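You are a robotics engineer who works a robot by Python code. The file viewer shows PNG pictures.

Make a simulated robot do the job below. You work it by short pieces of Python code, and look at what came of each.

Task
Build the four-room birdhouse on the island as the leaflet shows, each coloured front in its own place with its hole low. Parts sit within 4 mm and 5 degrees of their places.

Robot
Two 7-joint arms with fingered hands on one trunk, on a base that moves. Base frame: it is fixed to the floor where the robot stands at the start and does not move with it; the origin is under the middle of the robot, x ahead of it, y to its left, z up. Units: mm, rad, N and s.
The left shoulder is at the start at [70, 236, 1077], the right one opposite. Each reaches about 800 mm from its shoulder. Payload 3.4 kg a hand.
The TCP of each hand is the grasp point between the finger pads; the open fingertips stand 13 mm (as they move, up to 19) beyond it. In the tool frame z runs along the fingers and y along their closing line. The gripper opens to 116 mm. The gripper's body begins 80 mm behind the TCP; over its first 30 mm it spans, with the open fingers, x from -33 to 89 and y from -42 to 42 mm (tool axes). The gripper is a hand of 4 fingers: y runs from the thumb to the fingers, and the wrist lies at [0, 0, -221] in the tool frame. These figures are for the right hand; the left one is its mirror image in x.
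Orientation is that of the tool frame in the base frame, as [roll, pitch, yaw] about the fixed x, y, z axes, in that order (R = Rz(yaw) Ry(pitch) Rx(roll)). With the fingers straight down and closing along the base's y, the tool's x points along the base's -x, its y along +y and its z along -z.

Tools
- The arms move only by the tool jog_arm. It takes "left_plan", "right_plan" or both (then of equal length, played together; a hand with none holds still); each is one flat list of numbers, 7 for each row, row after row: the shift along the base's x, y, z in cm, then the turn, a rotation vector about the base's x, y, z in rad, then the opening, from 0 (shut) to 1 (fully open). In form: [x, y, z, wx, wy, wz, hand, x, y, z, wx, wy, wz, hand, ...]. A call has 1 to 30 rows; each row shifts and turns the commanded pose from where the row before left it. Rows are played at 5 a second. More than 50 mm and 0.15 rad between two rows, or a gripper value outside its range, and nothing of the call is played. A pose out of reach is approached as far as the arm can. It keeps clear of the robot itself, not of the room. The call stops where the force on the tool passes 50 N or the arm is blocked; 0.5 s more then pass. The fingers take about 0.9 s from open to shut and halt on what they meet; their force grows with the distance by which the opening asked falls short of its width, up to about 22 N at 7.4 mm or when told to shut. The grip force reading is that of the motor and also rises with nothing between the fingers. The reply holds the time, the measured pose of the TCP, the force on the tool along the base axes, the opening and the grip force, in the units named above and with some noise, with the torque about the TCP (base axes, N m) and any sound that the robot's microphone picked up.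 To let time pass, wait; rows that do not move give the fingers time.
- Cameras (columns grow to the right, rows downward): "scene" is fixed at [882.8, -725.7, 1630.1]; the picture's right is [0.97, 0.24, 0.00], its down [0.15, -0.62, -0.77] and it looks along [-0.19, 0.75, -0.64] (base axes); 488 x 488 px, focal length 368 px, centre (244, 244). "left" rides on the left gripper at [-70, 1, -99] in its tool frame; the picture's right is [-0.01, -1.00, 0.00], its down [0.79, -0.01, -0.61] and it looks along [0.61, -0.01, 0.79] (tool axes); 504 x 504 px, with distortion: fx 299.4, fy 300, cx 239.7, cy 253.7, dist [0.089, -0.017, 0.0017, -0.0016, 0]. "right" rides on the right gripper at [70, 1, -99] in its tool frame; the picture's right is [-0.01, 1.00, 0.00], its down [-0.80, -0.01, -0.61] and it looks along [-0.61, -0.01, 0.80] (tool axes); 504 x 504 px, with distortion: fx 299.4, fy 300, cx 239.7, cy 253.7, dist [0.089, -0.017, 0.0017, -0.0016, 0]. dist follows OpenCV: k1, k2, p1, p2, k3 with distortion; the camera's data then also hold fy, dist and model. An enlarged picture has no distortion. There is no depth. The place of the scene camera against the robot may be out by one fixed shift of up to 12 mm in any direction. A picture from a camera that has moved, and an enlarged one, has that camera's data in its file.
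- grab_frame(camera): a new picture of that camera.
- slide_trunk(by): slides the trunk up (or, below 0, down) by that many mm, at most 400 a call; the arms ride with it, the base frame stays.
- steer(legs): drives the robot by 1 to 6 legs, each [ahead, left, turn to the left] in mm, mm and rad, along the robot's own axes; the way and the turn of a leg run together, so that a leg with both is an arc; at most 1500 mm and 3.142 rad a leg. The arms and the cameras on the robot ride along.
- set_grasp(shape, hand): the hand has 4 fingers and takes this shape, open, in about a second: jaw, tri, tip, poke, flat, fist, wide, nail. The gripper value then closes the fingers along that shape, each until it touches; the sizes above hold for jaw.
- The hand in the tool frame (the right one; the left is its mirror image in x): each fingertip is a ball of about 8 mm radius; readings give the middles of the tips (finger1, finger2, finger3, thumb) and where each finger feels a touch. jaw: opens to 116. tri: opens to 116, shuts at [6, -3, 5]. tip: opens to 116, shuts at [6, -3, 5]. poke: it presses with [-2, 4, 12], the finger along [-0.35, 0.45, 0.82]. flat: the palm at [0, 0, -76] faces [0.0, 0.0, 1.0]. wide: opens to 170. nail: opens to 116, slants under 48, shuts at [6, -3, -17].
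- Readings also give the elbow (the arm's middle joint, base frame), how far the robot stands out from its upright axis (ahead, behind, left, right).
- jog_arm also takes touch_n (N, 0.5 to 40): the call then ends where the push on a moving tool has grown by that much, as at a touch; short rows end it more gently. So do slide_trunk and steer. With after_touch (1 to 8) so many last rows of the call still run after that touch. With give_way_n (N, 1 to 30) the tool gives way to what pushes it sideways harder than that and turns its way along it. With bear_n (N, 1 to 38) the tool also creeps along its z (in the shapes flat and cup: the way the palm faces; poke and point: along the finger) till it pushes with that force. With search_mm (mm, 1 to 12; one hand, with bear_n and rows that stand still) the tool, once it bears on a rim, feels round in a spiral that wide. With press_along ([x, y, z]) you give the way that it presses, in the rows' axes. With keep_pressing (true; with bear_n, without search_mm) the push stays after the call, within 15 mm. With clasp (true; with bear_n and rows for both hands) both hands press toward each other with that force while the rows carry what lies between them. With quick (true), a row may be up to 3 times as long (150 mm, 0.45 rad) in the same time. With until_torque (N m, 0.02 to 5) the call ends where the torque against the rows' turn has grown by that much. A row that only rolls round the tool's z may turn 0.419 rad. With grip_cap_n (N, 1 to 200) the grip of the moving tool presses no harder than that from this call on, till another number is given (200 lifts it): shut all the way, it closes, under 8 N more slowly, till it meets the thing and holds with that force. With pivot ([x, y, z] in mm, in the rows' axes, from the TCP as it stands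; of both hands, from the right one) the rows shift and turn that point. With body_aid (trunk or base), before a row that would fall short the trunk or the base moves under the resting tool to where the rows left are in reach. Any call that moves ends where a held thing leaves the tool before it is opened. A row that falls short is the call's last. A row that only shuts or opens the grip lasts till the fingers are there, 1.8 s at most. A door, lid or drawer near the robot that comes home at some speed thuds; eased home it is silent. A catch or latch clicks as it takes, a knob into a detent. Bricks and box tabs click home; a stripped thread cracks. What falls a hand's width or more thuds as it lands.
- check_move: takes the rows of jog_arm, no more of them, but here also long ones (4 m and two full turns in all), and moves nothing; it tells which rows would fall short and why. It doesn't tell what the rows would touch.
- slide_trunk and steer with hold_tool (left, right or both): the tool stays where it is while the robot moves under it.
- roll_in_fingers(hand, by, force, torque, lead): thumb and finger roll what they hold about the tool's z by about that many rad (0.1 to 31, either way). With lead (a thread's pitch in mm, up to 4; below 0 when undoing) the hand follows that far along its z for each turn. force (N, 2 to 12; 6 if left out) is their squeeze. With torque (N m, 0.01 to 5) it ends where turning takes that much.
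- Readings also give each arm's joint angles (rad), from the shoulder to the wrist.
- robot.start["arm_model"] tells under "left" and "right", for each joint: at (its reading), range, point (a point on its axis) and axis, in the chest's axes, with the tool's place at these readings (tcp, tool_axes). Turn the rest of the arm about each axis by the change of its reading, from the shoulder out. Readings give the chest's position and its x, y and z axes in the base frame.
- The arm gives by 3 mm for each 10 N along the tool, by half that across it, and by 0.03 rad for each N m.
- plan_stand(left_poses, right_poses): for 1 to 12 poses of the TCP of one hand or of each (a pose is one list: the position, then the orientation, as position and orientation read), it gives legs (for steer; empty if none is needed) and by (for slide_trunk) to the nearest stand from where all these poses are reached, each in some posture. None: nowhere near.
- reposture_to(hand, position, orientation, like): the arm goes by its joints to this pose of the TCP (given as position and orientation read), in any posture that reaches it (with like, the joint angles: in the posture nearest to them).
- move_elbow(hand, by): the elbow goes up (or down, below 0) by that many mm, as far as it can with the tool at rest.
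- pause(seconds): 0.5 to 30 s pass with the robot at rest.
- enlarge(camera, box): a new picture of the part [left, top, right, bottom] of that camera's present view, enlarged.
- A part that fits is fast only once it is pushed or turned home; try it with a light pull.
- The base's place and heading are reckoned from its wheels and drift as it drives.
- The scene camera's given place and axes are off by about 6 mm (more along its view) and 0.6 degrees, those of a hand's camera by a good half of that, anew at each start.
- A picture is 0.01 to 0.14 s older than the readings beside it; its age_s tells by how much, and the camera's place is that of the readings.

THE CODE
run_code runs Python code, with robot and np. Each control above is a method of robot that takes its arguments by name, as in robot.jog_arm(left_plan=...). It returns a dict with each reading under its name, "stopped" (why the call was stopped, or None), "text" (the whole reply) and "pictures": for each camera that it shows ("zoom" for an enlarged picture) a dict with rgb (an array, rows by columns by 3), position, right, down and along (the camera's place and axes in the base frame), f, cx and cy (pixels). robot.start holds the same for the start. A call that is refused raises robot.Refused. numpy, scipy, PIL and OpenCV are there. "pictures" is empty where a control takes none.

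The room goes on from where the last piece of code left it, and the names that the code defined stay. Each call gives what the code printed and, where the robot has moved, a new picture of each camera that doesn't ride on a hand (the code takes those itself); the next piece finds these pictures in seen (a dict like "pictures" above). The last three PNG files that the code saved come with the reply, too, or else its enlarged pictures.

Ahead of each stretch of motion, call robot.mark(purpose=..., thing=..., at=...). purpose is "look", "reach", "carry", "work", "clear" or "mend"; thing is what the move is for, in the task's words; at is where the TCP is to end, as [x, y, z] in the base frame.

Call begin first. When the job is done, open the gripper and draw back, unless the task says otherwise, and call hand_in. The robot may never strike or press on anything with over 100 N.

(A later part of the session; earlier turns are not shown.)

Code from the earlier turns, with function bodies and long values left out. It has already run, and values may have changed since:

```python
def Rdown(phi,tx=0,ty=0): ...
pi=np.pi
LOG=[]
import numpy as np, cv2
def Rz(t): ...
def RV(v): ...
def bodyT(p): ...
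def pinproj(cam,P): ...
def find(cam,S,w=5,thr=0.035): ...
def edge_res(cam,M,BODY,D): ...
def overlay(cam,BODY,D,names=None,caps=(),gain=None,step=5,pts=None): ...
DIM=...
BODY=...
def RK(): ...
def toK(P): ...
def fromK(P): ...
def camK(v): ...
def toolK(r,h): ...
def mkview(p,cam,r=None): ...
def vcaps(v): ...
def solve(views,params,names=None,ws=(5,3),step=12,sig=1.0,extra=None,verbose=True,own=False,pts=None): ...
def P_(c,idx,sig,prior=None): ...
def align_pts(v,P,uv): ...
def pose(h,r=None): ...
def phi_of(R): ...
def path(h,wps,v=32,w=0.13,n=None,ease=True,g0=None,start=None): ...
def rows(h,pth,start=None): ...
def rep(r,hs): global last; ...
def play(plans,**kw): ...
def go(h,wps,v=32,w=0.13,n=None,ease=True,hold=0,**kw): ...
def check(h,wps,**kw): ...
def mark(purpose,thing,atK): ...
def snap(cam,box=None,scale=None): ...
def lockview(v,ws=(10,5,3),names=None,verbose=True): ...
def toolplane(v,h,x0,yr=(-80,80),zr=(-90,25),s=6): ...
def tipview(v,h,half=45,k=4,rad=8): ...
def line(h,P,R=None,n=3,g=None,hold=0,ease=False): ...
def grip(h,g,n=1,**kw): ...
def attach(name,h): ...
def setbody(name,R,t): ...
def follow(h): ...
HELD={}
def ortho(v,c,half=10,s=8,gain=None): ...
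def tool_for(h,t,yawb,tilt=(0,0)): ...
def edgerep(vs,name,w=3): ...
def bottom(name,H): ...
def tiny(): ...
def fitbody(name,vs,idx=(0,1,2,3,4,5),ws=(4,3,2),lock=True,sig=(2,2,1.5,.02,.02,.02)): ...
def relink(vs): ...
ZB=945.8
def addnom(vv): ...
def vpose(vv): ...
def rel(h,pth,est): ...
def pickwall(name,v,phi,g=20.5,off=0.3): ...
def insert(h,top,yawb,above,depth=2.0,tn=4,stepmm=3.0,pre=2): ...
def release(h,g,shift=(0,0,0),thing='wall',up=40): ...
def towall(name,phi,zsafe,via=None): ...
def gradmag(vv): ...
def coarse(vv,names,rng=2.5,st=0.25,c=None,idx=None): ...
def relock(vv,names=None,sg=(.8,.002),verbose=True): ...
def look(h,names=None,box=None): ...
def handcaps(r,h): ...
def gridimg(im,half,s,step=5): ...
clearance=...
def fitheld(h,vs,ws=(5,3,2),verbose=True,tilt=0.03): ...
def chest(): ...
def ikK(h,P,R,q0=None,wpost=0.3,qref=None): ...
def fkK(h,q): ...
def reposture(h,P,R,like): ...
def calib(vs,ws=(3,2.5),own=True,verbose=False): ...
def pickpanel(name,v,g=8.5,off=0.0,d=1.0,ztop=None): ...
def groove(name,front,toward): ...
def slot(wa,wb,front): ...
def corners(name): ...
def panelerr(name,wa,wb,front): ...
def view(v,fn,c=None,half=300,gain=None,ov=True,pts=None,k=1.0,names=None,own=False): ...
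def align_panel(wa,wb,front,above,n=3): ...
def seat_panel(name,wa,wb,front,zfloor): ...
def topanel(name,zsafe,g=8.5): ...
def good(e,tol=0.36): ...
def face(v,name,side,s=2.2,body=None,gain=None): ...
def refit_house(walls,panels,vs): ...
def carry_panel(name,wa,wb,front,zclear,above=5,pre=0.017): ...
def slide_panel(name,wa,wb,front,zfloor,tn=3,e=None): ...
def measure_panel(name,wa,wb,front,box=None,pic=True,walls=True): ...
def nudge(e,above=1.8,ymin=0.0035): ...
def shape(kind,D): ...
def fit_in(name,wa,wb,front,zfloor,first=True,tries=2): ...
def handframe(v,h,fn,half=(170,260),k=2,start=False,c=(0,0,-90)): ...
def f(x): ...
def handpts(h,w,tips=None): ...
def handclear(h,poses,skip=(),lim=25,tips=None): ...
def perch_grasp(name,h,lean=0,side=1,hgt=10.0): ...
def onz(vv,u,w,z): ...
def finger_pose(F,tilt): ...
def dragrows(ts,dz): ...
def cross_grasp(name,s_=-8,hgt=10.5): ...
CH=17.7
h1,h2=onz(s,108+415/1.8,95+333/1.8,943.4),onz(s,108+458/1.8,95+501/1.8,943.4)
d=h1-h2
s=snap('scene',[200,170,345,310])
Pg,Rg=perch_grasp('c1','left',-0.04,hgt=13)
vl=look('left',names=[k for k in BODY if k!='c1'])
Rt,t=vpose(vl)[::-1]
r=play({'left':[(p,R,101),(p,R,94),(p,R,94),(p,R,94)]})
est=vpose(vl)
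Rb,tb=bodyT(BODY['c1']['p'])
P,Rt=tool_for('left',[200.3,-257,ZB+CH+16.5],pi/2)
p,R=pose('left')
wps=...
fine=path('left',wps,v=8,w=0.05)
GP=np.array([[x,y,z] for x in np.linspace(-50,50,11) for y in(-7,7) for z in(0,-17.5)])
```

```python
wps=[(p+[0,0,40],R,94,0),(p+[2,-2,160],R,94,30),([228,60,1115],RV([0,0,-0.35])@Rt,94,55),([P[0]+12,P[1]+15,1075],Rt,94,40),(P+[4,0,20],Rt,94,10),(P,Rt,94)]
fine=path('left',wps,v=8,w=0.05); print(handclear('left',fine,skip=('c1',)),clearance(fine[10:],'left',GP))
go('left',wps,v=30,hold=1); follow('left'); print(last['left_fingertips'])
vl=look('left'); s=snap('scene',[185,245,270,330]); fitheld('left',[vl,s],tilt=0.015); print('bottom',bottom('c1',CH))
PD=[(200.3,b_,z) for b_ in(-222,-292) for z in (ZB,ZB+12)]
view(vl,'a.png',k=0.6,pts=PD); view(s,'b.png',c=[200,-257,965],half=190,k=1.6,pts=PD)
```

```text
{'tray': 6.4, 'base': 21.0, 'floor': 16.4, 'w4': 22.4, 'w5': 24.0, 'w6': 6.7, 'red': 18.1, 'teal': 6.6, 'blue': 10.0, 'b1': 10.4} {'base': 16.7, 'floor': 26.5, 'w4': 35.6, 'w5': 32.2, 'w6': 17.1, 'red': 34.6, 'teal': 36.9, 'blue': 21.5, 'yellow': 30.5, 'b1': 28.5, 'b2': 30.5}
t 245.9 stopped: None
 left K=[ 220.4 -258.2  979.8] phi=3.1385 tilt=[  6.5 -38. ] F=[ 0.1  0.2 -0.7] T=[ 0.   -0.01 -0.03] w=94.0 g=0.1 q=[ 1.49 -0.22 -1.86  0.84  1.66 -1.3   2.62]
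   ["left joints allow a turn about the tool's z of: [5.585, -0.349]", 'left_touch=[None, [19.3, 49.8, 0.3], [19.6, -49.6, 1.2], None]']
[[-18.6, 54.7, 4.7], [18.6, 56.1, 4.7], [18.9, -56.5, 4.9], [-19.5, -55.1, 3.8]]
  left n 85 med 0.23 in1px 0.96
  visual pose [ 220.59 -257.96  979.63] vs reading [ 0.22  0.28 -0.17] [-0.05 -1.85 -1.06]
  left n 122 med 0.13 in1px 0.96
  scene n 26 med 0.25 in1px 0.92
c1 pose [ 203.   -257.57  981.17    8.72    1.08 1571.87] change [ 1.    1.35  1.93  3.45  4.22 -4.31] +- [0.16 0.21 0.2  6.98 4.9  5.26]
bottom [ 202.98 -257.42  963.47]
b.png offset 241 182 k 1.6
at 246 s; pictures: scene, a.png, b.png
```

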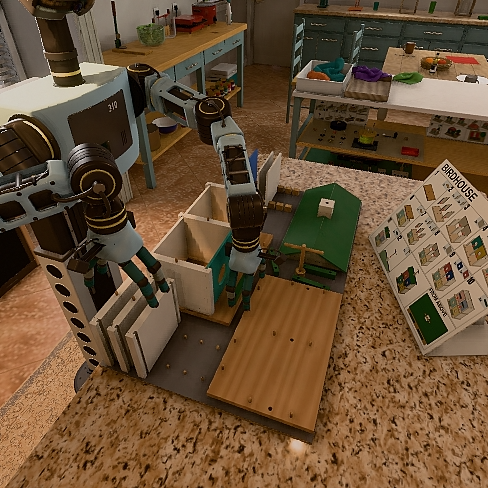

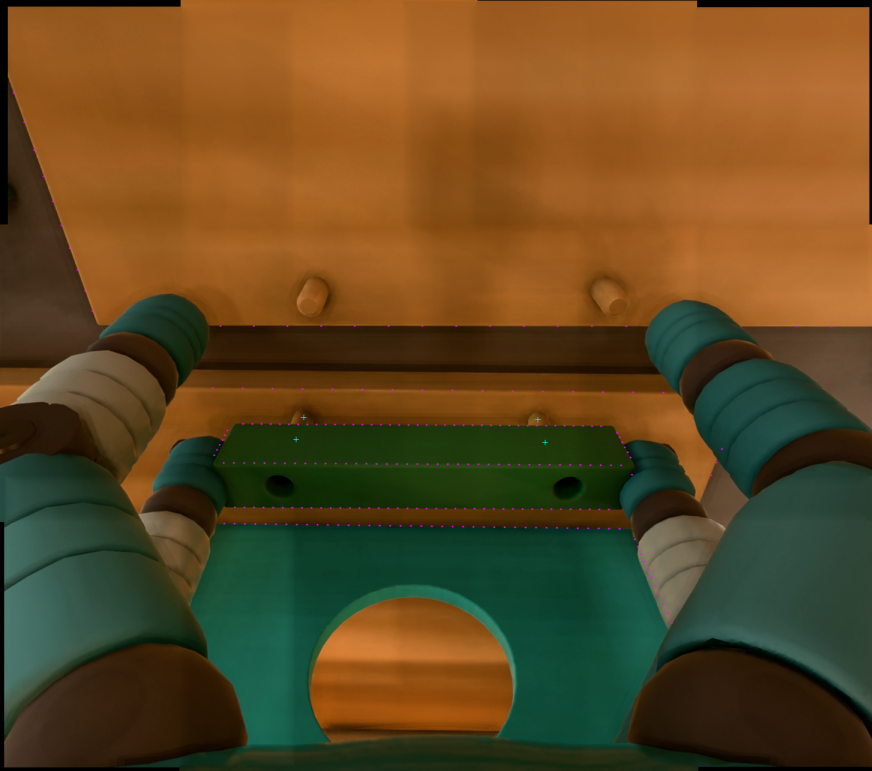

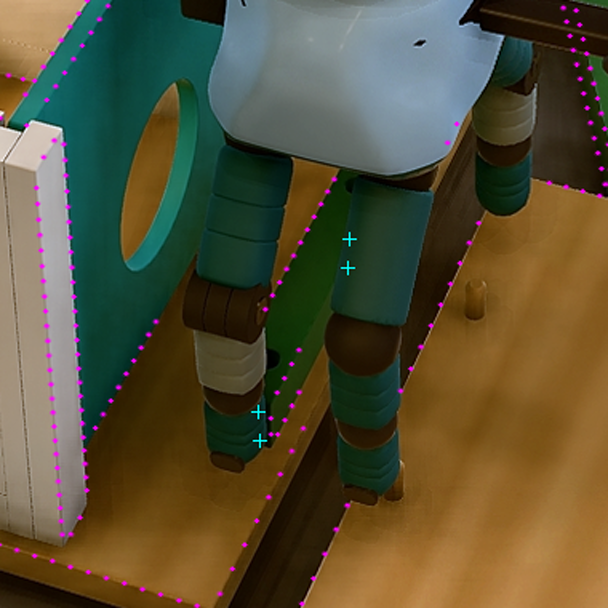

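```python
Pi,Ri=tool_for('left',[200.0,-257,ZB+CH],pi/2); p,R=pose('left'); mark('work','perch',Pi+[0,0,4])
r=play({'left':[(Pi+[0,0,d],R,94) for d in (16,15,13,11,8.5,6,4.2)]},touch_n=2.5); follow('left')
vl=look('left'); fitheld('left',[vl],tilt=0.015); print('bottom',bottom('c1',CH)); view(vl,'a.png',k=0.5,pts=PD)
```

```text
t 248.4 stopped: None
 left K=[ 218.1 -255.1  967. ] phi=3.1365 tilt=[  7.4 -39. ] F=[ 0.8 -1.4 -0.3] T=[-0.04 -0.03  0.  ] w=93.1 g=0.0 q=[ 1.47 -0.21 -1.87  0.87  1.64 -1.28  2.64]
   ["left joints allow a turn about the tool's z of: [5.585, -0.349]", 'left_touch=[None, [18.9, 50.4, 1.1], [17.9, -49.5, 0.6], None]']
  left n 75 med 0.34 in1px 0.95
  visual pose [ 217.14 -256.01  966.86] vs reading [-0.97 -0.96 -0.14] [-0.93 -0.85  0.36]
  left n 112 med 0.12 in1px 0.95
c1 pose [ 199.54 -254.08  968.96    4.64  -16.78 1569.58] change [ -1.21   0.28   0.6   -5.07 -16.85  -0.33] +- [0.29 0.42 0.36 8.92 5.46 7.08]
bottom [ 199.83 -253.99  951.26]
at 248 s; pictures: scene, a.png
```

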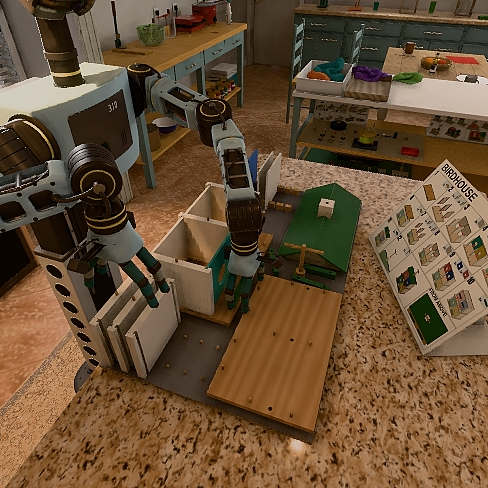

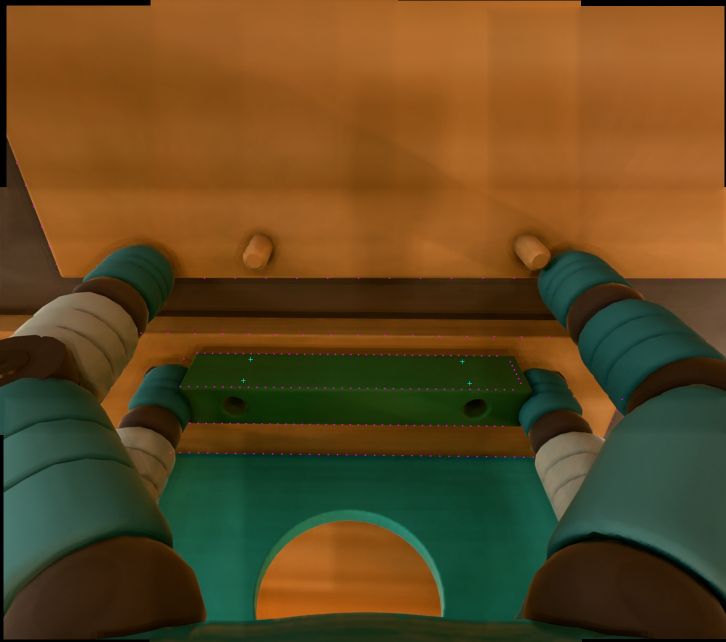

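```python
p,R=pose('left'); mark('clear','perch',p+[0,0,60])
r=play({'left':[(p,R,116)]*4}); print(r['left_fingertips'],r.get('left_touch'))
vl=snap('left'); view(vl,'a.png',k=0.5,ov=False)
```

```text
t 249.8 stopped: None
 left K=[ 217.2 -255.5  968.3] phi=3.1375 tilt=[  7.4 -38. ] F=[ 1.  -0.3 -0.3] T=[-0.01 -0.01 -0.03] w=115.7 g=0.0 q=[ 1.47 -0.2  -1.87  0.87  1.64 -1.28  2.64]
   ["left joints allow a turn about the tool's z of: [5.585, -0.349]", 'left_mean force=[0.19, -1.15, 0.13]']
[[-19.1, 65.5, 5.4], [19.1, 66.2, 4.6], [19.4, -62.7, 6.0], [-19.4, -66.6, 4.5]] None
at 250 s; pictures: scene, a.png
```

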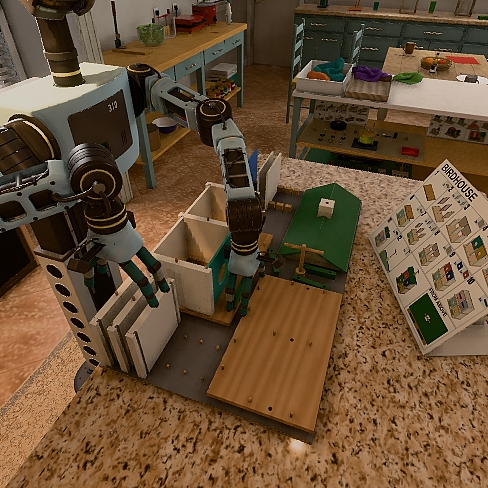

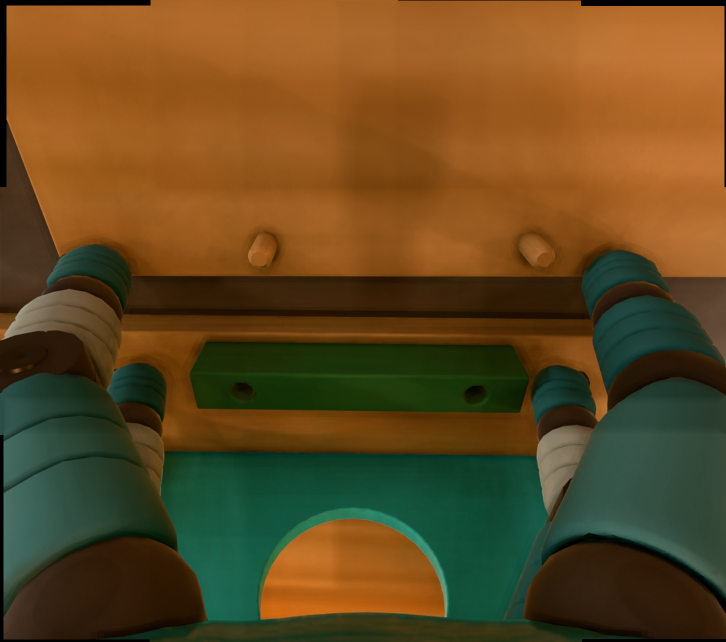

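```python
HELD.pop('left'); BODY['c1']['p'][:]=[200.3,-257,ZB+CH,0,0,pi/2]
_shape2=shape
def shape(kind,D):
    if kind=='T':
        I=(np.eye(3),np.zeros(3))
        return [],[((-5,-5,-110),(5,5,0))+I,((-50,-4.5,-12.5),(50,4.5,-3.5))+I]
    if kind=='stand':
        return [],[((-14,-6,-26),(14,6,0),Rz(k*pi/4),np.zeros(3)) for k in range(4)]
    if kind=='pin': return [],[((-3,-3,-12),(3,3,0),np.eye(3),np.zeros(3))]
    return _shape2(kind,D)
BODY['stand']=dict(kind='stand',p=[322,-127.5,952,0,0,0],nofit=True); BODY['T']['p'][1]=-127.3
for i,b_ in enumerate((-58,-128)): BODY[f'pin{i}']=dict(kind='pin',p=[200.3,b_,ZB+12,0,0,0],nofit=True)
Rb,tb=bodyT(BODY['c2']['p']); res=[]
near={k:BODY[k] for k in('base','floor','roof','T','stand','yellow','w5','w6','pin0','pin1','c3','c4')}
BODY_all=BODY; BODY=near
for flip in (0,1):
  for s_ in (-30,-25,-20,-15,-10,-5):
    for ly in (0,.08,.16,.5,.6,.7):
      for lx in (0,.08,.15):
        R=RV(Rb[:,1]*ly)@RV(Rb[:,0]*(-lx))@Rdown(BODY_all['c2']['p'][5]+flip*pi)
        xs=19 if flip==0 else -19     # the pair toward +u
        if ly>.3: c=tb+Rb@[s_,0,11.5-17.5]-R@[xs,0,5]
        else: c=tb+Rb@[s_,0,max(11.5,9.6+19*ly+15*lx)-17.5]-R@[0,0,5]
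        if ly<.3 and 9.6+2*(19*ly+15*lx)>16: continue
        cl=handclear('left',[(c+[0,0,d],R,22) for d in(0,20)],lim=99); cl.pop('tray')
        res.append((min(cl.values()),flip,s_,ly,lx,{k:x for k,x in cl.items() if x<10},c,R))
BODY=BODY_all
res.sort(key=lambda x:-x[0])
for x in res[:8]: print(x[:6],x[7][:,2],ikK('left',x[6],x[7])[:3])
for x in [y for y in res if y[3]<.3][:4]: print(x[:6],x[7][:,2])
```

```text
(-2.1, 0, -25, 0.5, 0, {'base': 2.9, 'floor': 5.1, 'roof': 0.2, 'T': 2.0, 'pin1': -2.1}) [ 0.21 -0.43 -0.88] (array([ 0.99,  0.49, -1.24,  1.43,  1.2 , -1.04,  1.27]), np.float64(0.0), np.float64(0.0))
(-2.1, 1, -25, 0.5, 0, {'base': 2.9, 'floor': 5.1, 'roof': 0.2, 'T': 2.0, 'pin1': -2.1}) [ 0.21 -0.43 -0.88] (array([ 1.05,  0.51, -1.34,  1.43,  1.26, -0.99, -1.84]), np.float64(0.0), np.float64(0.0))
(-2.2, 0, -30, 0.6, 0, {'base': 2.6, 'floor': 4.1, 'roof': -0.3, 'T': 3.0, 'pin1': -2.2}) [ 0.25 -0.51 -0.83] (array([ 0.92,  0.52, -1.19,  1.46,  1.21, -0.96,  1.23]), np.float64(0.0), np.float64(0.0))
(-2.2, 1, -30, 0.6, 0, {'base': 2.6, 'floor': 4.1, 'roof': -0.3, 'T': 3.0, 'pin1': -2.2}) [ 0.25 -0.51 -0.83] (array([ 1.01,  0.55, -1.31,  1.46,  1.28, -0.89, -1.89]), np.float64(0.0), np.float64(0.0))
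(-2.4, 0, -30, 0.5, 0, {'base': 4.0, 'floor': 0.9, 'roof': 2.8, 'T': -2.4, 'pin1': -0.0}) [ 0.21 -0.43 -0.88] (array([ 0.99,  0.47, -1.24,  1.41,  1.2 , -1.04,  1.27]), np.float64(0.0), np.float64(0.0))
(-2.4, 1, -30, 0.5, 0, {'base': 4.0, 'floor': 0.9, 'roof': 2.8, 'T': -2.4, 'pin1': -0.0}) [ 0.21 -0.43 -0.88] (array([ 1.06,  0.49, -1.34,  1.41,  1.26, -0.99, -1.84]), np.float64(0.0), np.float64(0.0))
(-2.6, 0, -25, 0.16, 0, {'base': -1.4, 'roof': -0.8, 'T': -2.6, 'pin1': -1.9}) [ 0.07 -0.14 -0.99] (array([ 1.2 ,  0.33, -1.46,  1.23,  1.27, -1.28,  1.35]), np.float64(0.0), np.float64(0.0))
(-2.6, 0, -15, 0.5, 0, {'base': -0.5, 'roof': -2.1, 'pin1': -2.6}) [ 0.21 -0.43 -0.88] (array([ 0.98,  0.53, -1.24,  1.46,  1.21, -1.04,  1.27]), np.float64(0.0), np.float64(0.0))
(-2.6, 0, -25, 0.16, 0, {'base': -1.4, 'roof': -0.8, 'T': -2.6, 'pin1': -1.9}) [ 0.07 -0.14 -0.99]
(-2.6, 1, -25, 0.16, 0, {'base': -1.4, 'roof': -0.8, 'T': -2.6, 'pin1': -1.9}) [ 0.07 -0.14 -0.99]
(-3.2, 0, -20, 0.16, 0, {'base': -2.4, 'roof': -3.2, 'T': 0.0, 'pin1': 1.4}) [ 0.07 -0.14 -0.99]
(-3.2, 1, -20, 0.16, 0, {'base': -2.4, 'roof': -3.2, 'T': 0.0, 'pin1': 1.4}) [ 0.07 -0.14 -0.99]
at 250 s; pictures: none, as the robot has not moved
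```

```python
def segdist(W,a,b):
    a=np.array(a,float);d=np.array(b,float)-a;t=np.clip((W-a)@d/(d@d),0,1);return np.linalg.norm(W-a-t[:,None]*d,axis=1)
CAPS={'pin0':((200.3,-58,940),(200.3,-58,955.3),2.8),'pin1':((200.3,-128,940),(200.3,-128,955.3),2.8),'Trod':((322,-127.3,930),(322,-127.3,1032),5),'Tbar':((275,-128,1028),(370,-127,1028),4.5),
      'fpin':((241.9,-230.2,945),(241.9,-230.2,961),2.8),'fpin2':((315.8,-184.4,945),(315.8,-184.4,961),2.8)}
def boxes_of(names):
    out={}
    for k in names:
        Rb_,tb_=bodyT(BODY[k]['p']);out[k]=[(np.array(lo),np.array(hi),Rb_@R2,Rb_@t2+tb_) for lo,hi,R2,t2 in shape(BODY[k]['kind'],DIM)[1]]
    return out
def clr(W,rad,BX,caps):
    o={k:min((np.linalg.norm(np.maximum(np.maximum(lo-(W-t)@R,(W-t)@R-hi),0),axis=1)-rad).min() for lo,hi,R,t in bx) for k,bx in BX.items()}
    for k,(a,b,r_) in caps.items(): o[k]=(segdist(W,a,b)-rad-r_).min()
    return o
BX=boxes_of(['base','floor','roof','stand','yellow','w5','w6','c3'])
Rb,tb=bodyT(BODY['c2']['p']); pts,rad=handpts('left',20)
def gpose(x):
    s_,ly,lx,dz,hgt=x
    R=RV(Rb[:,1]*ly)@RV(Rb[:,0]*(-lx))@Rdown(BODY['c2']['p'][5]+dz)
    return tb+Rb@[s_,0,hgt-17.5]-R@[19,0,5],R
def score(x):
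    c,R=gpose(x);o=clr(pts@R.T+c,rad,BX,CAPS)
    h=[(c+R@[19,sy*16,5])[2]-925.9 for sy in(-1,1)]
    return min(o.values())-3*max(0,max(h)-13.5)-3*max(0,10.2-min(h)),o
from scipy.optimize import differential_evolution
for bnd in ([(-42,0),(.42,.9),(-.12,.12),(-.2,.2),(10,13.5)],[(-42,0),(.42,.9),(-.12,.12),(-.01,.01),(10,13.5)],[(-20,20),(0,.09),(-.1,.1),(-.06,.06),(10,13.5)]):
    so=differential_evolution(lambda x:-score(x)[0],bnd,maxiter=25,popsize=10,seed=1,polish=False);print(so.x,-so.fun,{k:round(float(v_),1) for k,v_ in score(so.x)[1].items() if v_<10})
```

```text
[-24.8    0.55  -0.12  -0.18  13.28] 3.4534913124614324 {'base': 3.5, 'floor': 9.5, 'roof': 4.0, 'pin1': 3.6, 'Trod': 3.5, 'Tbar': 6.3}
[-38.86   0.66   0.01   0.01  13.37] 3.426566431066271 {'base': 5.8, 'floor': 3.4, 'roof': 4.8, 'pin1': 3.4, 'Trod': 3.5, 'Tbar': 7.6}
[-0.62  0.09  0.01  0.05 13.22] -0.6449425910914393 {'base': 0.2, 'roof': -0.6, 'pin1': 3.3, 'Tbar': -0.6}
at 250 s; pictures: none, as the robot has not moved
```

```python
xg=[-38,0.66,0,0,13.0]; Pc,Rc_=gpose(xg); print(Pc,score(xg))
BX=boxes_of([k for k in BODY if k not in('c2','T','pin0','pin1')])
def clrpath(pth,h='left',w=None):
    o={}
    for P_i,R_i,g in pth:
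        pt,rd=handpts(h,g if w is None else w)
        for k,x in clr(pt@R_i.T+P_i,rd,BX,CAPS).items(): o[k]=min(o.get(k,1e9),x)
    return {k:round(float(x),1) for k,x in o.items() if x<15}
for nm,dv in (('vert',np.array([0,0,1.])),('axis',-Rc_[:,2]),('mix',np.array([-.25,.25,1]))):
    print(nm,clrpath([(Pc+dv*d,Rc_,20) for d in range(0,130,8)]))
p,R=pose('left'); dv=np.array([-.1,.25,1])
wps=[(p+[0,0,35],R,116,0),(p+[10,5,125],R,116,30),(Pc+dv*125,Rc_,20,25),(Pc+dv*40,Rc_,20)]
print(clrpath(path('left',wps,v=8,w=0.05)[3:])); check('left',wps+[(Pc,Rc_)])
Rr,tr=Rc_.T@Rb,Rc_.T@(tb-Pc); Rn=Rz(pi/2-0.05)@Rr.T; Pn=np.array([189,82,943.4])-Rn@tr
print(Pn,clrpath([(Pn+[0,0,d],Rn,24) for d in range(0,100,10)]),ikK('left',Pn,Rn)[:3])
```

```text
[ 263.78 -144.57  954.5 ] (np.float64(2.3789162455993678), {'base': np.float64(5.347662348986951), 'floor': np.float64(3.358624723650463), 'roof': np.float64(4.327667488547787), 'stand': np.float64(17.194551442971722), 'yellow': np.float64(19.965762465356775), 'w5': np.float64(38.06774284289421), 'w6': np.float64(14.31940399957417), 'c3': np.float64(19.60879780256668), 'pin0': np.float64(38.056602900491214), 'pin1': np.float64(2.3789162455993678), 'Trod': np.float64(3.490316511669846), 'Tbar': np.float64(8.178306862617553), 'fpin': np.float64(52.12330248094359), 'fpin2': np.float64(31.41098059066594)})
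vert {'base': 5.3, 'floor': 3.4, 'w6': 14.3, 'roof': 4.3, 'pin1': 2.4, 'Trod': 3.5, 'Tbar': -10.7}
axis {'base': 5.3, 'floor': 3.4, 'w6': 10.4, 'yellow': 1.3, 'roof': 4.3, 'pin1': 2.4, 'Trod': 3.5, 'Tbar': 6.1}
mix {'base': 5.3, 'floor': 3.4, 'w6': 14.3, 'yellow': 7.4, 'roof': 4.3, 'pin1': 2.4, 'Trod': 3.5, 'Tbar': -12.2}
{'teal': 5.2, 'Trod': 12.5, 'Tbar': -11.4}
6 every row is in reach
left fingertips at the last pose, as now bent (base frame): [[863.0, -14.0, 963.0], [852.0, 14.0, 940.0], [732.0, -32.0, 939.0], [739.0, -60.0, 963.0]]
[186.5   32.12 954.5 ] {'base': 12.9, 'w6': 9.8, 'b2': 10.2} (array([ 0.77,  0.94, -1.01,  1.49,  1.79, -1.21,  0.22]), np.float64(0.0), np.float64(0.0))
at 250 s; pictures: scene
```

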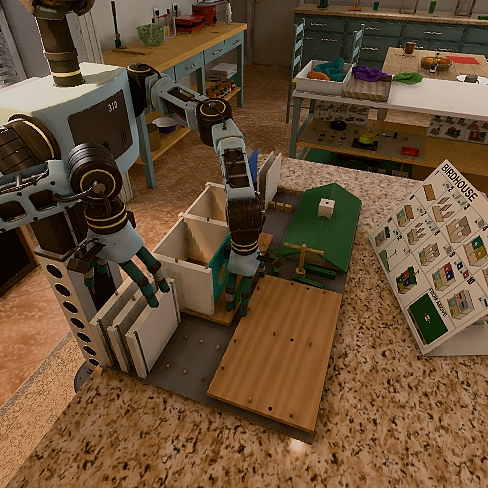

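```python
best=[]
for da in (-.35,-.28,-.2,-.12,-.05,0.05):
    for db in (.5,.65,.8,1.0,1.3):
        dv=np.array([da,db,1]);dv/=np.linalg.norm(dv);o=clrpath([(Pc+dv*d,Rc_,20) for d in range(10,150,10)]);best.append((min(o.values()),da,db,o))
best.sort(key=lambda x:-x[0])
for x in best[:6]: print(x)
```

```text
(4.5, -0.28, 0.8, {'base': 10.4, 'floor': 12.9, 'w6': 6.5, 'yellow': 6.5, 'roof': 4.5, 'pin1': 5.6, 'Trod': 8.9, 'Tbar': 9.5})
(4.3, -0.2, 0.8, {'base': 10.9, 'floor': 13.0, 'w6': 9.2, 'yellow': 14.5, 'roof': 4.3, 'pin1': 6.0, 'Trod': 8.4, 'Tbar': 9.4})
(4.1, -0.12, 0.8, {'base': 11.3, 'floor': 13.1, 'w6': 12.3, 'roof': 4.1, 'pin1': 6.5, 'Trod': 7.9, 'Tbar': 9.5})
(3.9, -0.05, 0.8, {'base': 11.6, 'floor': 13.1, 'roof': 3.9, 'pin1': 6.9, 'Trod': 7.4, 'Tbar': 9.5})
(3.6, 0.05, 0.8, {'base': 11.9, 'floor': 13.1, 'roof': 3.6, 'pin1': 7.2, 'Trod': 6.7, 'Tbar': 6.4})
(3.3, -0.2, 1.0, {'base': 10.4, 'floor': 12.8, 'w6': 5.2, 'yellow': 14.6, 'roof': 3.3, 'pin1': 5.5, 'Trod': 8.7, 'Tbar': 11.8})
at 250 s; pictures: none, as the robot has not moved
```

```python
dv=np.array([-.12,.8,1]);dv/=np.linalg.norm(dv); p,R=pose('left'); mark('mend','perch',Pc)
wps=[(p+[0,0,35],R,116,0),(p+[14,10,125],R,116,35),(Pc+dv*150+[0,0,22],Rc_,20,25),(Pc+dv*115,Rc_,20,15),(Pc+dv*40,Rc_,20)]
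pth=path('left',wps,v=30,w=0.13); N=len(pth)
gs=[116]*7+[100,84,68,52,38,27,20]+[20]*N; pth=[(a,b,gs[i]) for i,(a,b,_) in enumerate(pth)]
print(N,clrpath(pth[1:]))
if min(clrpath(pth[1:]).values())>3:
    play({'left':pth})
    vl=look('left',names=[k for k in BODY if k!='c2' and not BODY[k].get('nofit')]); s=snap('scene',[185,190,330,330]); fitbody('c1',[s],lock=False,idx=(0,1,2,5),sig=(1,1,2,.01,.01,.02)); fitbody('c2',[vl,s],lock=False,idx=(0,1,5),sig=(3,3,1,.01,.01,.05))
    view(vl,'a.png',k=0.5); view(s,'b.png')
```

```text
20 {'w6': 14.1, 'teal': 5.8, 'Tbar': 9.4}
t 254.8 stopped: None
 left K=[ 260.1 -118.2  985.4] phi=2.0345 tilt=[-544.8 -270.7] F=[-1.3 -0.3 -0.5] T=[0.03 0.01 0.02] w=19.7 g=0.2 q=[ 1.37  0.67 -1.75  1.57  1.6  -0.63  1.27]
   ["left joints allow a turn about the tool's z of: [4.189, -1.745]"]
  left n 226 med 0.45 in1px 0.7
  visual pose [ 260.11 -118.69  983.53] vs reading [-0.   -0.47 -1.87] [-0.82 -0.83 -0.04]
  scene n 83 med 0.35 in1px 0.96
c1 [ 200.01 -256.84  963.95    0.      0.   1569.44] +- [0.35 0.81 1.   3.96]
  left n 123 med 1.06 in1px 0.48
  scene n 41 med 0.22 in1px 0.98
c2 [ 241.24  -99.89  943.4     0.      0.   2038.35] +- [0.07 0.12 1.47]
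at 255 s; pictures: scene, a.png, b.png
```

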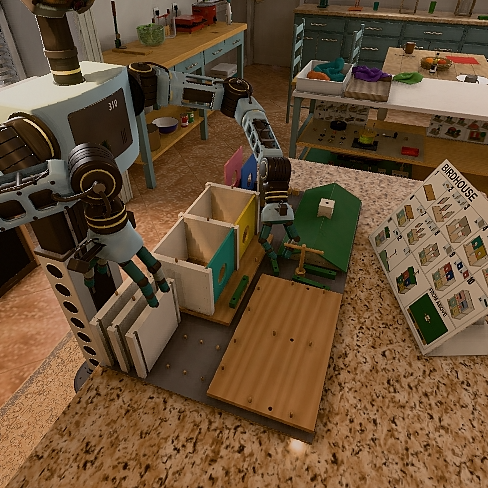

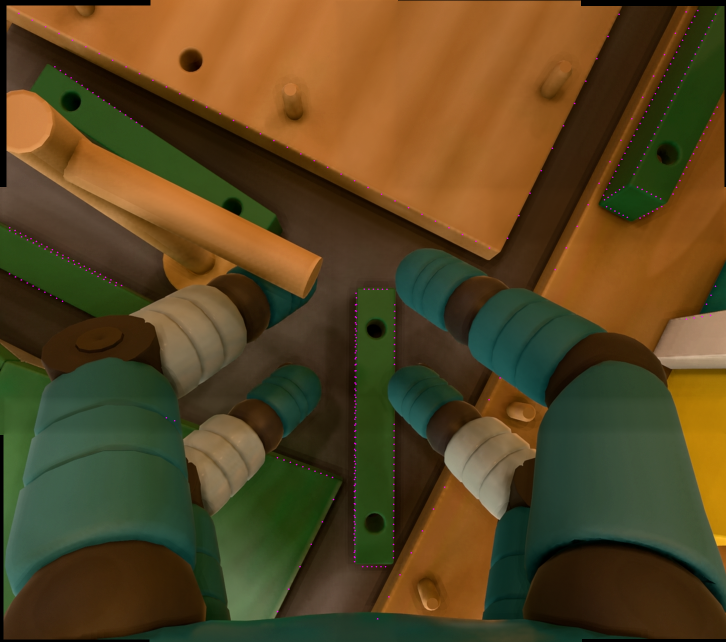

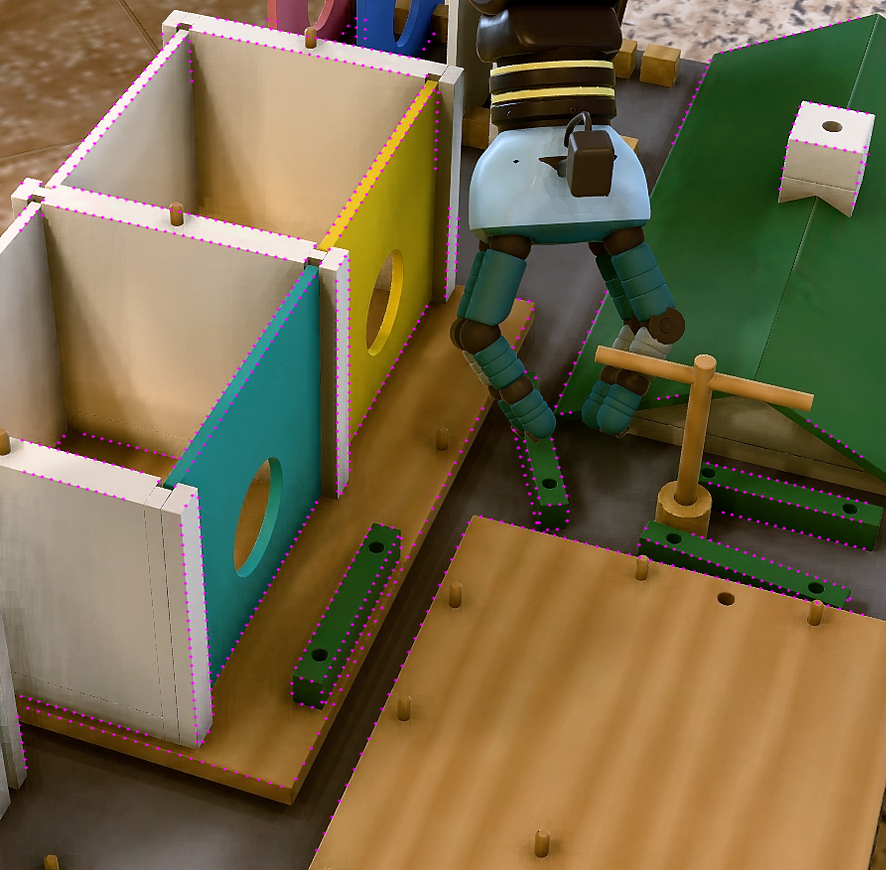

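```python
Rb,tb=bodyT(BODY['c2']['p']); Pc,Rc_=gpose(xg); ev=vpose(vl); est=((ev[0]+pose('left')[0])/2,ev[1])
r=play({'left':rel('left',[(Pc+dv*d,Rc_,20) for d in (35,30,25,20,15,10,6,3,0)],est)},touch_n=2.5)
vl=look('left',names=[k for k in BODY if k!='c2' and not BODY[k].get('nofit')]); fitbody('c2',[vl],lock=False,idx=(0,1,5),sig=(3,3,1,.01,.01,.05)); view(vl,'a.png',k=0.5)
t,Rt=vpose(vl); print('pinch point in perch frame',Rb.T@(t+Rt@[19,0,5]-BODY['c2']['p'][:3]))
```

```text
t 257.1 stopped: None
 left K=[ 264.1 -144.8  955.6] phi=2.0335 tilt=[-554.4 -269.2] F=[0.7 0.8 0.2] T=[-0.    0.02 -0.05] w=19.7 g=0.0 q=[ 1.31  0.56 -1.76  1.46  1.56 -0.58  1.28]
   ["left joints allow a turn about the tool's z of: [4.189, -1.745]"]
  left n 143 med 0.45 in1px 0.8
  visual pose [ 264.14 -144.94  953.83] vs reading [ 0.07 -0.1  -1.77] [1.99 1.54 3.04]
  left n 70 med 0.67 in1px 0.79
c2 [ 240.9   -99.86  943.4     0.      0.   2034.71] +- [0.07 0.09 2.08]
pinch point in perch frame [-38.8   -0.4   -5.19]
at 257 s; pictures: scene, a.png
```

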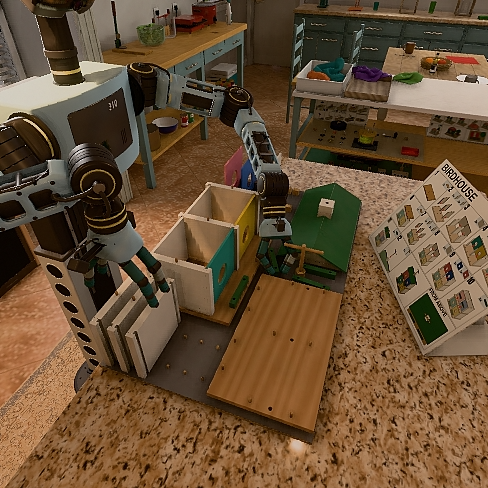

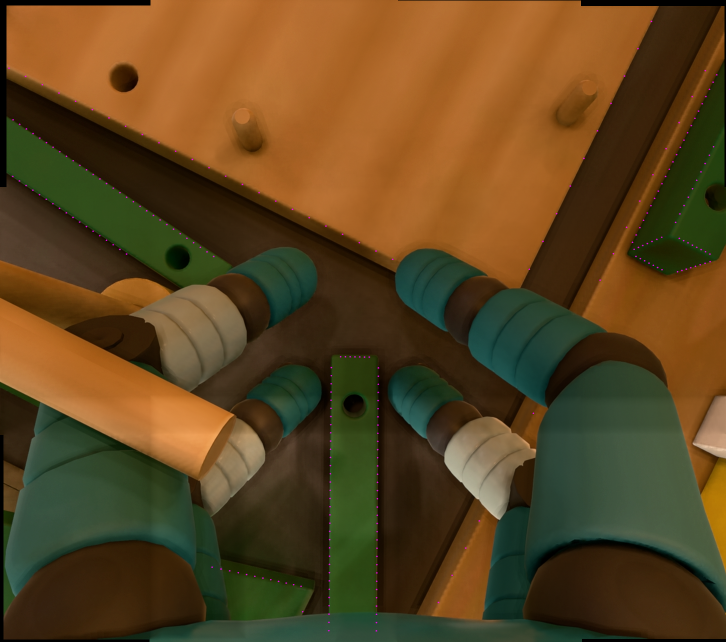

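```python
p,R=pose('left'); r=play({'left':[(p,R,0)]*3}); print(r['left_fingertips'])
t,Rt=vpose(vl); Rb,tb=bodyT(BODY['c2']['p']); HELD['left']=('c2',Rt.T@Rb,Rt.T@(tb-t))
GP=np.array([[x,y,z] for x in np.linspace(-50,50,26) for y in(-7,7) for z in(0,-9,-17.5)])
def clrheld(pth,h='left',g=None):
    name,Rr,tr=HELD[h];o={};g=GP if g is None else g
    for P_i,R_i,_ in pth:
        for k,x in clr((g@Rr.T+tr)@R_i.T+P_i,0,BX,CAPS).items(): o[k]=min(o.get(k,1e9),x)
    return {k:round(float(x),1) for k,x in o.items() if x<15}
Pn,Rn=tool_for('left',[188,82,943.4],pi/2)
for d1 in ([0,0,8],[0,2,12],[0,4,16],[0.5,5,20]):
    wps=[(t+d1,Rt,0,3),(t+[-2,38,58],Rt,0,15),(t+[-8,85,105],Rt,0,25),(Pn+[12,0,85],Rn,0,30),(Pn+[0,0,8],Rn,0)]
    fine=path('left',wps,v=3,w=0.03,start=(t,Rt)); print(d1,clrpath(fine[2:],w=7),clrheld(fine))
tiny()
```

```text
t 258.7 stopped: None
 left K=[ 264.  -144.8  955.5] phi=2.0335 tilt=[-554.4 -269.2] F=[ 0.1 -0.1 -0.7] T=[ 0.01 -0.01  0.02] w=3.3 g=22.1 q=[ 1.31  0.56 -1.76  1.46  1.56 -0.58  1.28]
   ["left joints allow a turn about the tool's z of: [4.189, -1.745]", 'left_mean force=[-0.08, -0.04, 0.28]', 'left_touch=[None, [18.8, 8.3, 3.7], [18.5, -6.4, 4.7], None]']
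[[-19.0, 4.9, 3.4], [18.6, 12.9, 4.0], [18.4, -11.4, 5.0], [-19.1, -4.5, 3.3]]
[0, 0, 8] {'base': 12.2, 'floor': 9.3, 'w6': -1.9, 'yellow': 11.4, 'b2': 11.1, 'roof': 9.2, 'pin1': 7.3, 'Trod': 4.6, 'Tbar': 1.2} {'base': 1.9, 'roof': 3.7, 'pin0': 9.1}
[0, 2, 12] {'base': 12.1, 'floor': 9.6, 'w6': -1.9, 'yellow': 11.4, 'b2': 11.1, 'roof': 8.3, 'pin1': 7.0, 'Trod': 5.0, 'Tbar': 1.1} {'base': 2.0, 'roof': 3.7, 'pin0': 9.2}
[0, 4, 16] {'base': 12.0, 'floor': 9.8, 'w6': -1.9, 'yellow': 11.4, 'b2': 11.1, 'roof': 7.9, 'pin1': 6.8, 'Trod': 5.2, 'Tbar': 1.1} {'base': 2.2, 'roof': 3.4, 'pin0': 9.2}
[0.5, 5, 20] {'base': 12.1, 'floor': 9.8, 'w6': -1.9, 'yellow': 11.4, 'b2': 11.1, 'roof': 7.9, 'pin1': 6.9, 'Trod': 5.0, 'Tbar': 0.9} {'base': 2.3, 'roof': 3.2, 'pin0': 9.2}
at 259 s; pictures: scene, none.png
```

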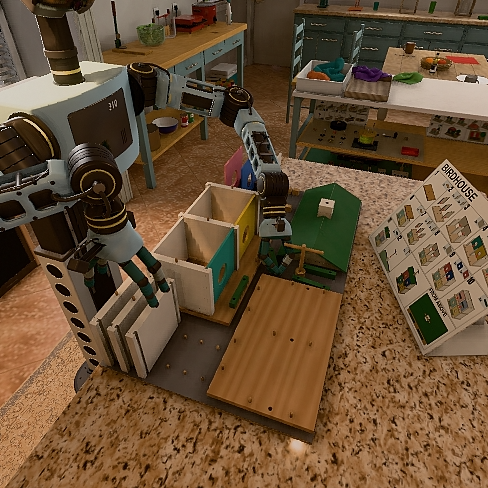

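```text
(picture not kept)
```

```python
wps=[(t+[0,3,12],Rt,0,4),(t+[-2,46,56],Rt,0,15),(t+[-6,95,95],Rt,0,25),(Pn+[35,8,70],Rn,0,30),(Pn+[0,0,22],Rn,0,8),(Pn+[0,0,8],Rn,0)]
fine=path('left',wps,v=3,w=0.03,start=(t,Rt)); o1,o2=clrpath(fine[2:],w=7),clrheld(fine); print(o1,o2)
if min(o1.values())>3:
    mark('mend','perch',Pn)
    pth=path('left',wps[:2],v=10,start=(t,Rt),ease=False)[:-1]; pth+=path('left',wps[1:],v=24,w=0.12,start=pth[-1][:2],ease=False); pth+=[pth[-1]]
    play({'left':rel('left',pth,(t,Rt))}); follow('left')
    vl=look('left'); s=snap('scene',[225,165,310,250]); fitheld('left',[vl,s],tilt=0.05,ws=(8,4,3)); view(vl,'a.png',k=0.5)
```

```text
{'base': 12.0, 'floor': 9.7, 'w6': 12.3, 'b2': 11.1, 'roof': 7.9, 'pin1': 6.8, 'Trod': 5.2, 'Tbar': 5.6} {'base': 2.0, 'roof': 3.4, 'pin0': 9.2}
t 262.6 stopped: None
 left K=[187.6  31.1 961. ] phi=1.5785 tilt=[-619.4   -9.3] F=[-0.6 -0.8  0.9] T=[ 0.04  0.04 -0.04] w=3.3 g=21.7 q=[ 1.18  1.04 -1.59  1.55  2.07 -0.96  0.21]
   ["left joints allow a turn about the tool's z of: [3.142, -3.142]", 'left_touch=[None, [18.7, 8.6, 3.1], [18.9, -6.0, 5.0], None]']
  left n 113 med 0.44 in1px 0.88
  visual pose [188.97  32.46 960.43] vs reading [ 1.34  1.33 -0.57] [ 2.54  1.72 -3.06]
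  left n 61 med 0.21 in1px 1.0
  scene n 20 med 0.43 in1px 0.8
c2 pose [ 188.97   81.12  949.99  -36.49  -24.16 1583.22] change [  2.49  -0.65  -0.25 -30.13 -14.79  -0.36] +- [ 0.04  0.11  0.47 13.84 34.87  2.21]
at 263 s; pictures: scene, a.png
```

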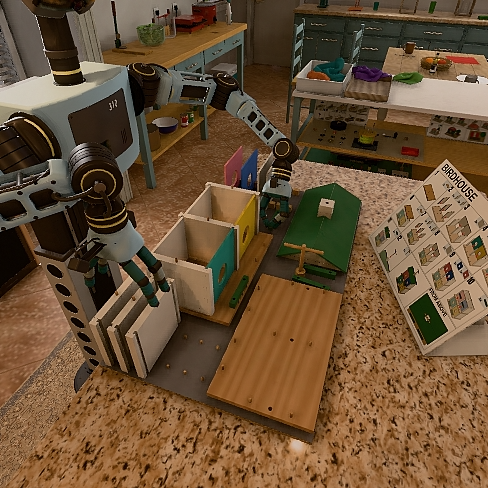

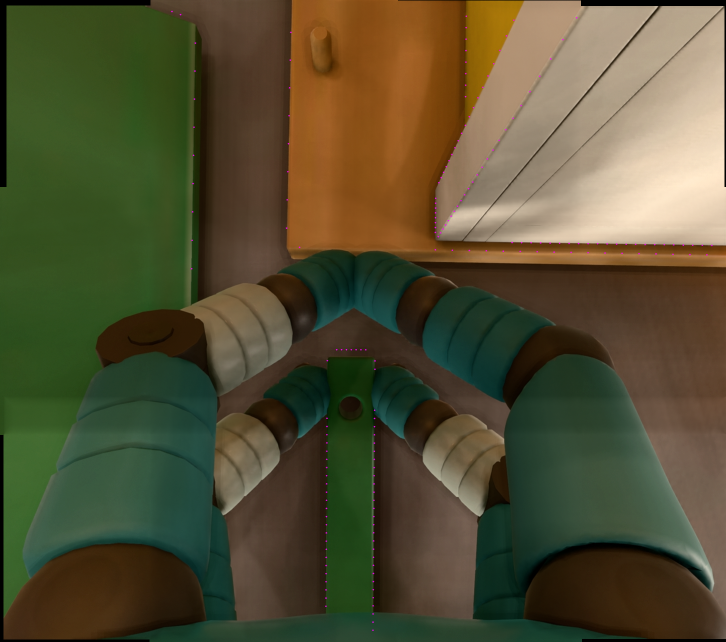

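```python
p,R=pose('left')
r=play({'left':[(p-[0,0,d],R,0) for d in (2.5,5,7,8.5)]},touch_n=2.5)
p,R=pose('left'); r=play({'left':[(p,R,26)]*4}); print(r['left_fingertips'],r.get('left_touch')); HELD.pop('left')
BODY['c2']['p'][:]=[189,83,943.4,0,0,1.583]
if r.get('left_touch') is None:
    Pg,Rg=perch_grasp('c2','left',0.0,hgt=12.5); p,R=pose('left'); mark('reach','perch',Pg)
    wps=[(p+[3,12,42],R,26,14),(Pg+[2,-5,62],RV([0,0,-0.7])@Rg,26,8),(Pg+[0,0,50],Rg,26,5),(Pg+[0,0,36],Rg,26)]
    pth=path('left',wps,v=22,w=0.14); N=len(pth); pth=[(a,b,26 if i<N-9 else min(112,26+(i-(N-10))*15)) for i,(a,b,_) in enumerate(pth)]
    o=clrpath(pth[1:]); print(N,o)
    if min(o.values(),default=9)>4:
        play({'left':pth})
        vl=look('left',names=[k for k in BODY if k!='c2' and not BODY[k].get('nofit')]); fitbody('c2',[vl],lock=False,idx=(0,1,5),ws=(14,8,4,3),sig=(3,3,1,.01,.01,.05)); view(vl,'a.png',k=0.5)
```

```text
t 263.8 stopped: None
 left K=[187.3  31.3 955.2] phi=1.5785 tilt=[-619.4   -9.3] F=[1.1 0.1 1. ] T=[0.01 0.   0.01] w=3.3 g=22.4 q=[ 1.17  1.03 -1.59  1.53  2.07 -0.95  0.2 ]
   ["left joints allow a turn about the tool's z of: [3.142, -3.142]", 'left_touch=[None, [18.5, 8.4, 4.2], [18.5, -6.0, 4.9], None]']
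t 265.3 stopped: None
 left K=[188.6  30.3 953.3] phi=1.5785 tilt=[-619.4   -9.3] F=[ 0.1 -0.7  0.6] T=[-0.    0.01  0.02] w=27.1 g=0.1 q=[ 1.17  1.02 -1.59  1.53  2.07 -0.95  0.2 ]
   ["left joints allow a turn about the tool's z of: [3.142, -3.142]", 'left_mean force=[0.22, 0.06, 0.34]']
[[-18.8, 21.0, 4.5], [19.3, 21.3, 3.8], [19.7, -20.4, 3.7], [-19.4, -21.1, 4.2]] None
18 {'w6': 13.1, 'b2': 6.7}
t 269.4 stopped: None
 left K=[208.3  84.2 979.7] phi=-3.1327 tilt=[-6.6  3.9] F=[-0.8  0.5 -0.3] T=[-0.05  0.    0.  ] w=112.8 g=0.1 q=[ 1.52  0.87 -1.82  1.61  1.53 -1.28  2.32]
   ["left joints allow a turn about the tool's z of: [5.236, -0.698]"]
  left n 164 med 0.32 in1px 0.96
  visual pose [208.04  83.6  981.04] vs reading [-0.27 -0.62  1.34] [ 0.5  -0.24 -0.66]
  left n 142 med 0.47 in1px 0.85
c2 [ 188.09   81.74  943.4     0.      0.   1585.  ] +- [0.04 0.1  1.53]
at 269 s; pictures: scene, a.png
```

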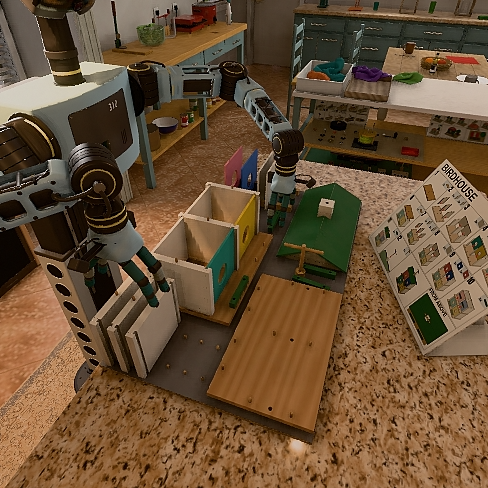

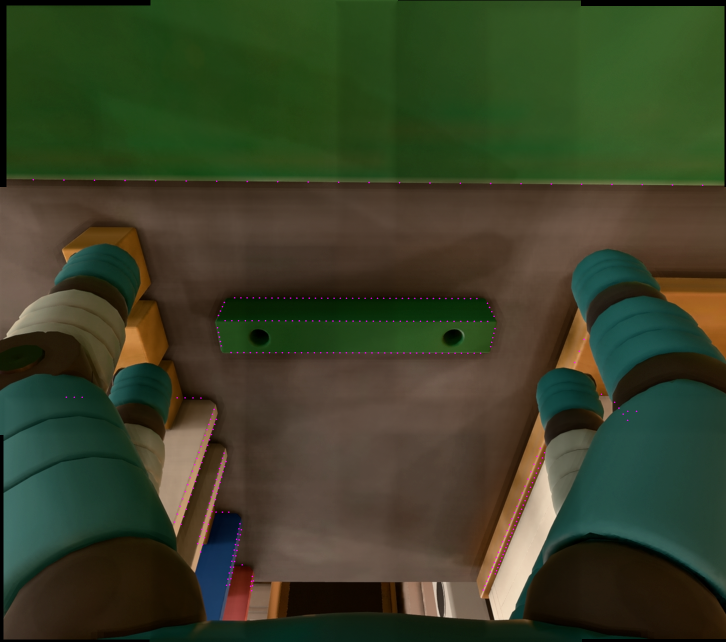

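```python
def static(*skip): return [k for k in BODY if k not in skip and not BODY[k].get('nofit')]
def grab_perch(name,vl,lean=0.0,hgt=13.0,g=112,h='left',side=1):
    Pg,Rg=perch_grasp(name,h,lean,side=side,hgt=hgt); est=vpose(vl); d=est[0][2]-Pg[2]
    r=play({h:rel(h,path(h,[(Pg+[0,0,d*0.72],Rg,g),(Pg,Rg,g)],n=int(d/4.8)+1,ease=False,start=est),est)},touch_n=3)
    v=look(h,names=static(name)); fitbody(name,[v],lock=False,idx=(0,1,5),ws=(8,4,3),sig=(3,3,1,.01,.01,.05))
    t,Rt=vpose(v);Rb,tb=bodyT(BODY[name]['p']);q=Rt.T@(tb-t);print('  perch centre in tool',q)
    if r['stopped'] or abs(abs(q[0])-19)>2.5 or abs(q[1])>3.5 or not -4<q[2]<2: view(v,'a.png',k=0.5);return False
    p,R=pose(h); r=play({h:[(p,R,102),(p,R,94),(p,R,94),(p,R,94)]}); print('  tips',r[h+'_fingertips'])
    HELD[h]=(name,Rt.T@Rb,q*[1,0,1]); return r.get(h+'_touch') is not None
if grab_perch('c2',vl):
    P,Rt=tool_for('left',[200.1,-93,ZB+CH+16],pi/2); mark('carry','perch',P-[0,0,16]); p,R=pose('left')
    wps=[(p+[2,0,45],R,94,15),(p+[20,-50,50],Rt,94,20),(P+[8,0,12],Rt,94,10),(P,Rt,94)]
    go('left',wps,v=24,hold=1); follow('left')
    vl=look('left',names=static('c2')); s=snap('scene',[215,205,295,285]); fitheld('left',[vl,s],tilt=0.015); print('bottom',bottom('c2',CH))
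    PD=[(200.3,b_,z) for b_ in(-58,-128) for z in (ZB,ZB+12)]; view(vl,'a.png',k=0.5,pts=PD)
```

```text
t 271.4 stopped: None
 left K=[206.1  80.5 942.9] phi=-3.1267 tilt=[-1.6  1. ] F=[-0.2 -1.  -0.6] T=[ 0.02 -0.01 -0.03] w=112.8 g=0.2 q=[ 1.44  0.84 -1.83  1.57  1.48 -1.21  2.33]
   ["left joints allow a turn about the tool's z of: [5.236, -0.698]"]
  left n 38 med 0.33 in1px 1.0
  visual pose [206.46  81.04 943.77] vs reading [0.37 0.57 0.87] [ 0.01 -1.69 -1.44]
  left n 148 med 0.67 in1px 0.63
c2 [ 188.02   81.77  943.4     0.      0.   1588.25] +- [0.04 0.09 1.52]
  perch centre in tool [18.43  0.98  0.36]
t 273.5 stopped: None
 left K=[206.1  80.7 943. ] phi=-3.1267 tilt=[-3.6 -1.1] F=[-0.1  0.4  0.3] T=[-0.    0.03  0.  ] w=92.4 g=0.0 q=[ 1.44  0.84 -1.83  1.57  1.48 -1.21  2.33]
   ["left joints allow a turn about the tool's z of: [5.236, -0.698]", 'left_mean force=[0.07, -0.16, -0.02]', 'left_touch=[None, [18.9, 49.3, -1.1], [19.6, -50.1, -1.2], None]']
  tips [[-19.6, 54.3, 5.4], [18.5, 57.0, 4.0], [18.9, -57.6, 3.3], [-18.8, -54.4, 3.8]]
t 276.4 stopped: None
 left K=[219.1 -92.7 980.2] phi=3.1365 tilt=[ 2.6 -0. ] F=[0.3 0.4 0.3] T=[-0.03  0.01  0.  ] w=94.3 g=0.1 q=[ 1.49  0.38 -1.78  1.4   1.54 -1.32  2.59]
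   ["left joints allow a turn about the tool's z of: [5.585, -0.349]", 'left_touch=[None, [18.7, 50.0, 0.1], [19.4, -49.4, 0.3], None]']
  left n 92 med 0.23 in1px 0.95
  visual pose [218.95 -92.21 979.44] vs reading [-0.12  0.52 -0.76] [-1.06 -3.72 -0.58]
  left n 133 med 0.33 in1px 0.94
  scene n 20 med 1.76 in1px 0.1
c2 pose [ 200.76  -92.65  980.68   10.72  -10.4  1568.43] change [  0.12  -0.01   0.84   6.51 -11.07  -1.26] +- [0.15 0.26 0.18 8.19 4.84 6.83]
bottom [200.94 -92.46 962.99]
at 276 s; pictures: scene, a.png
```

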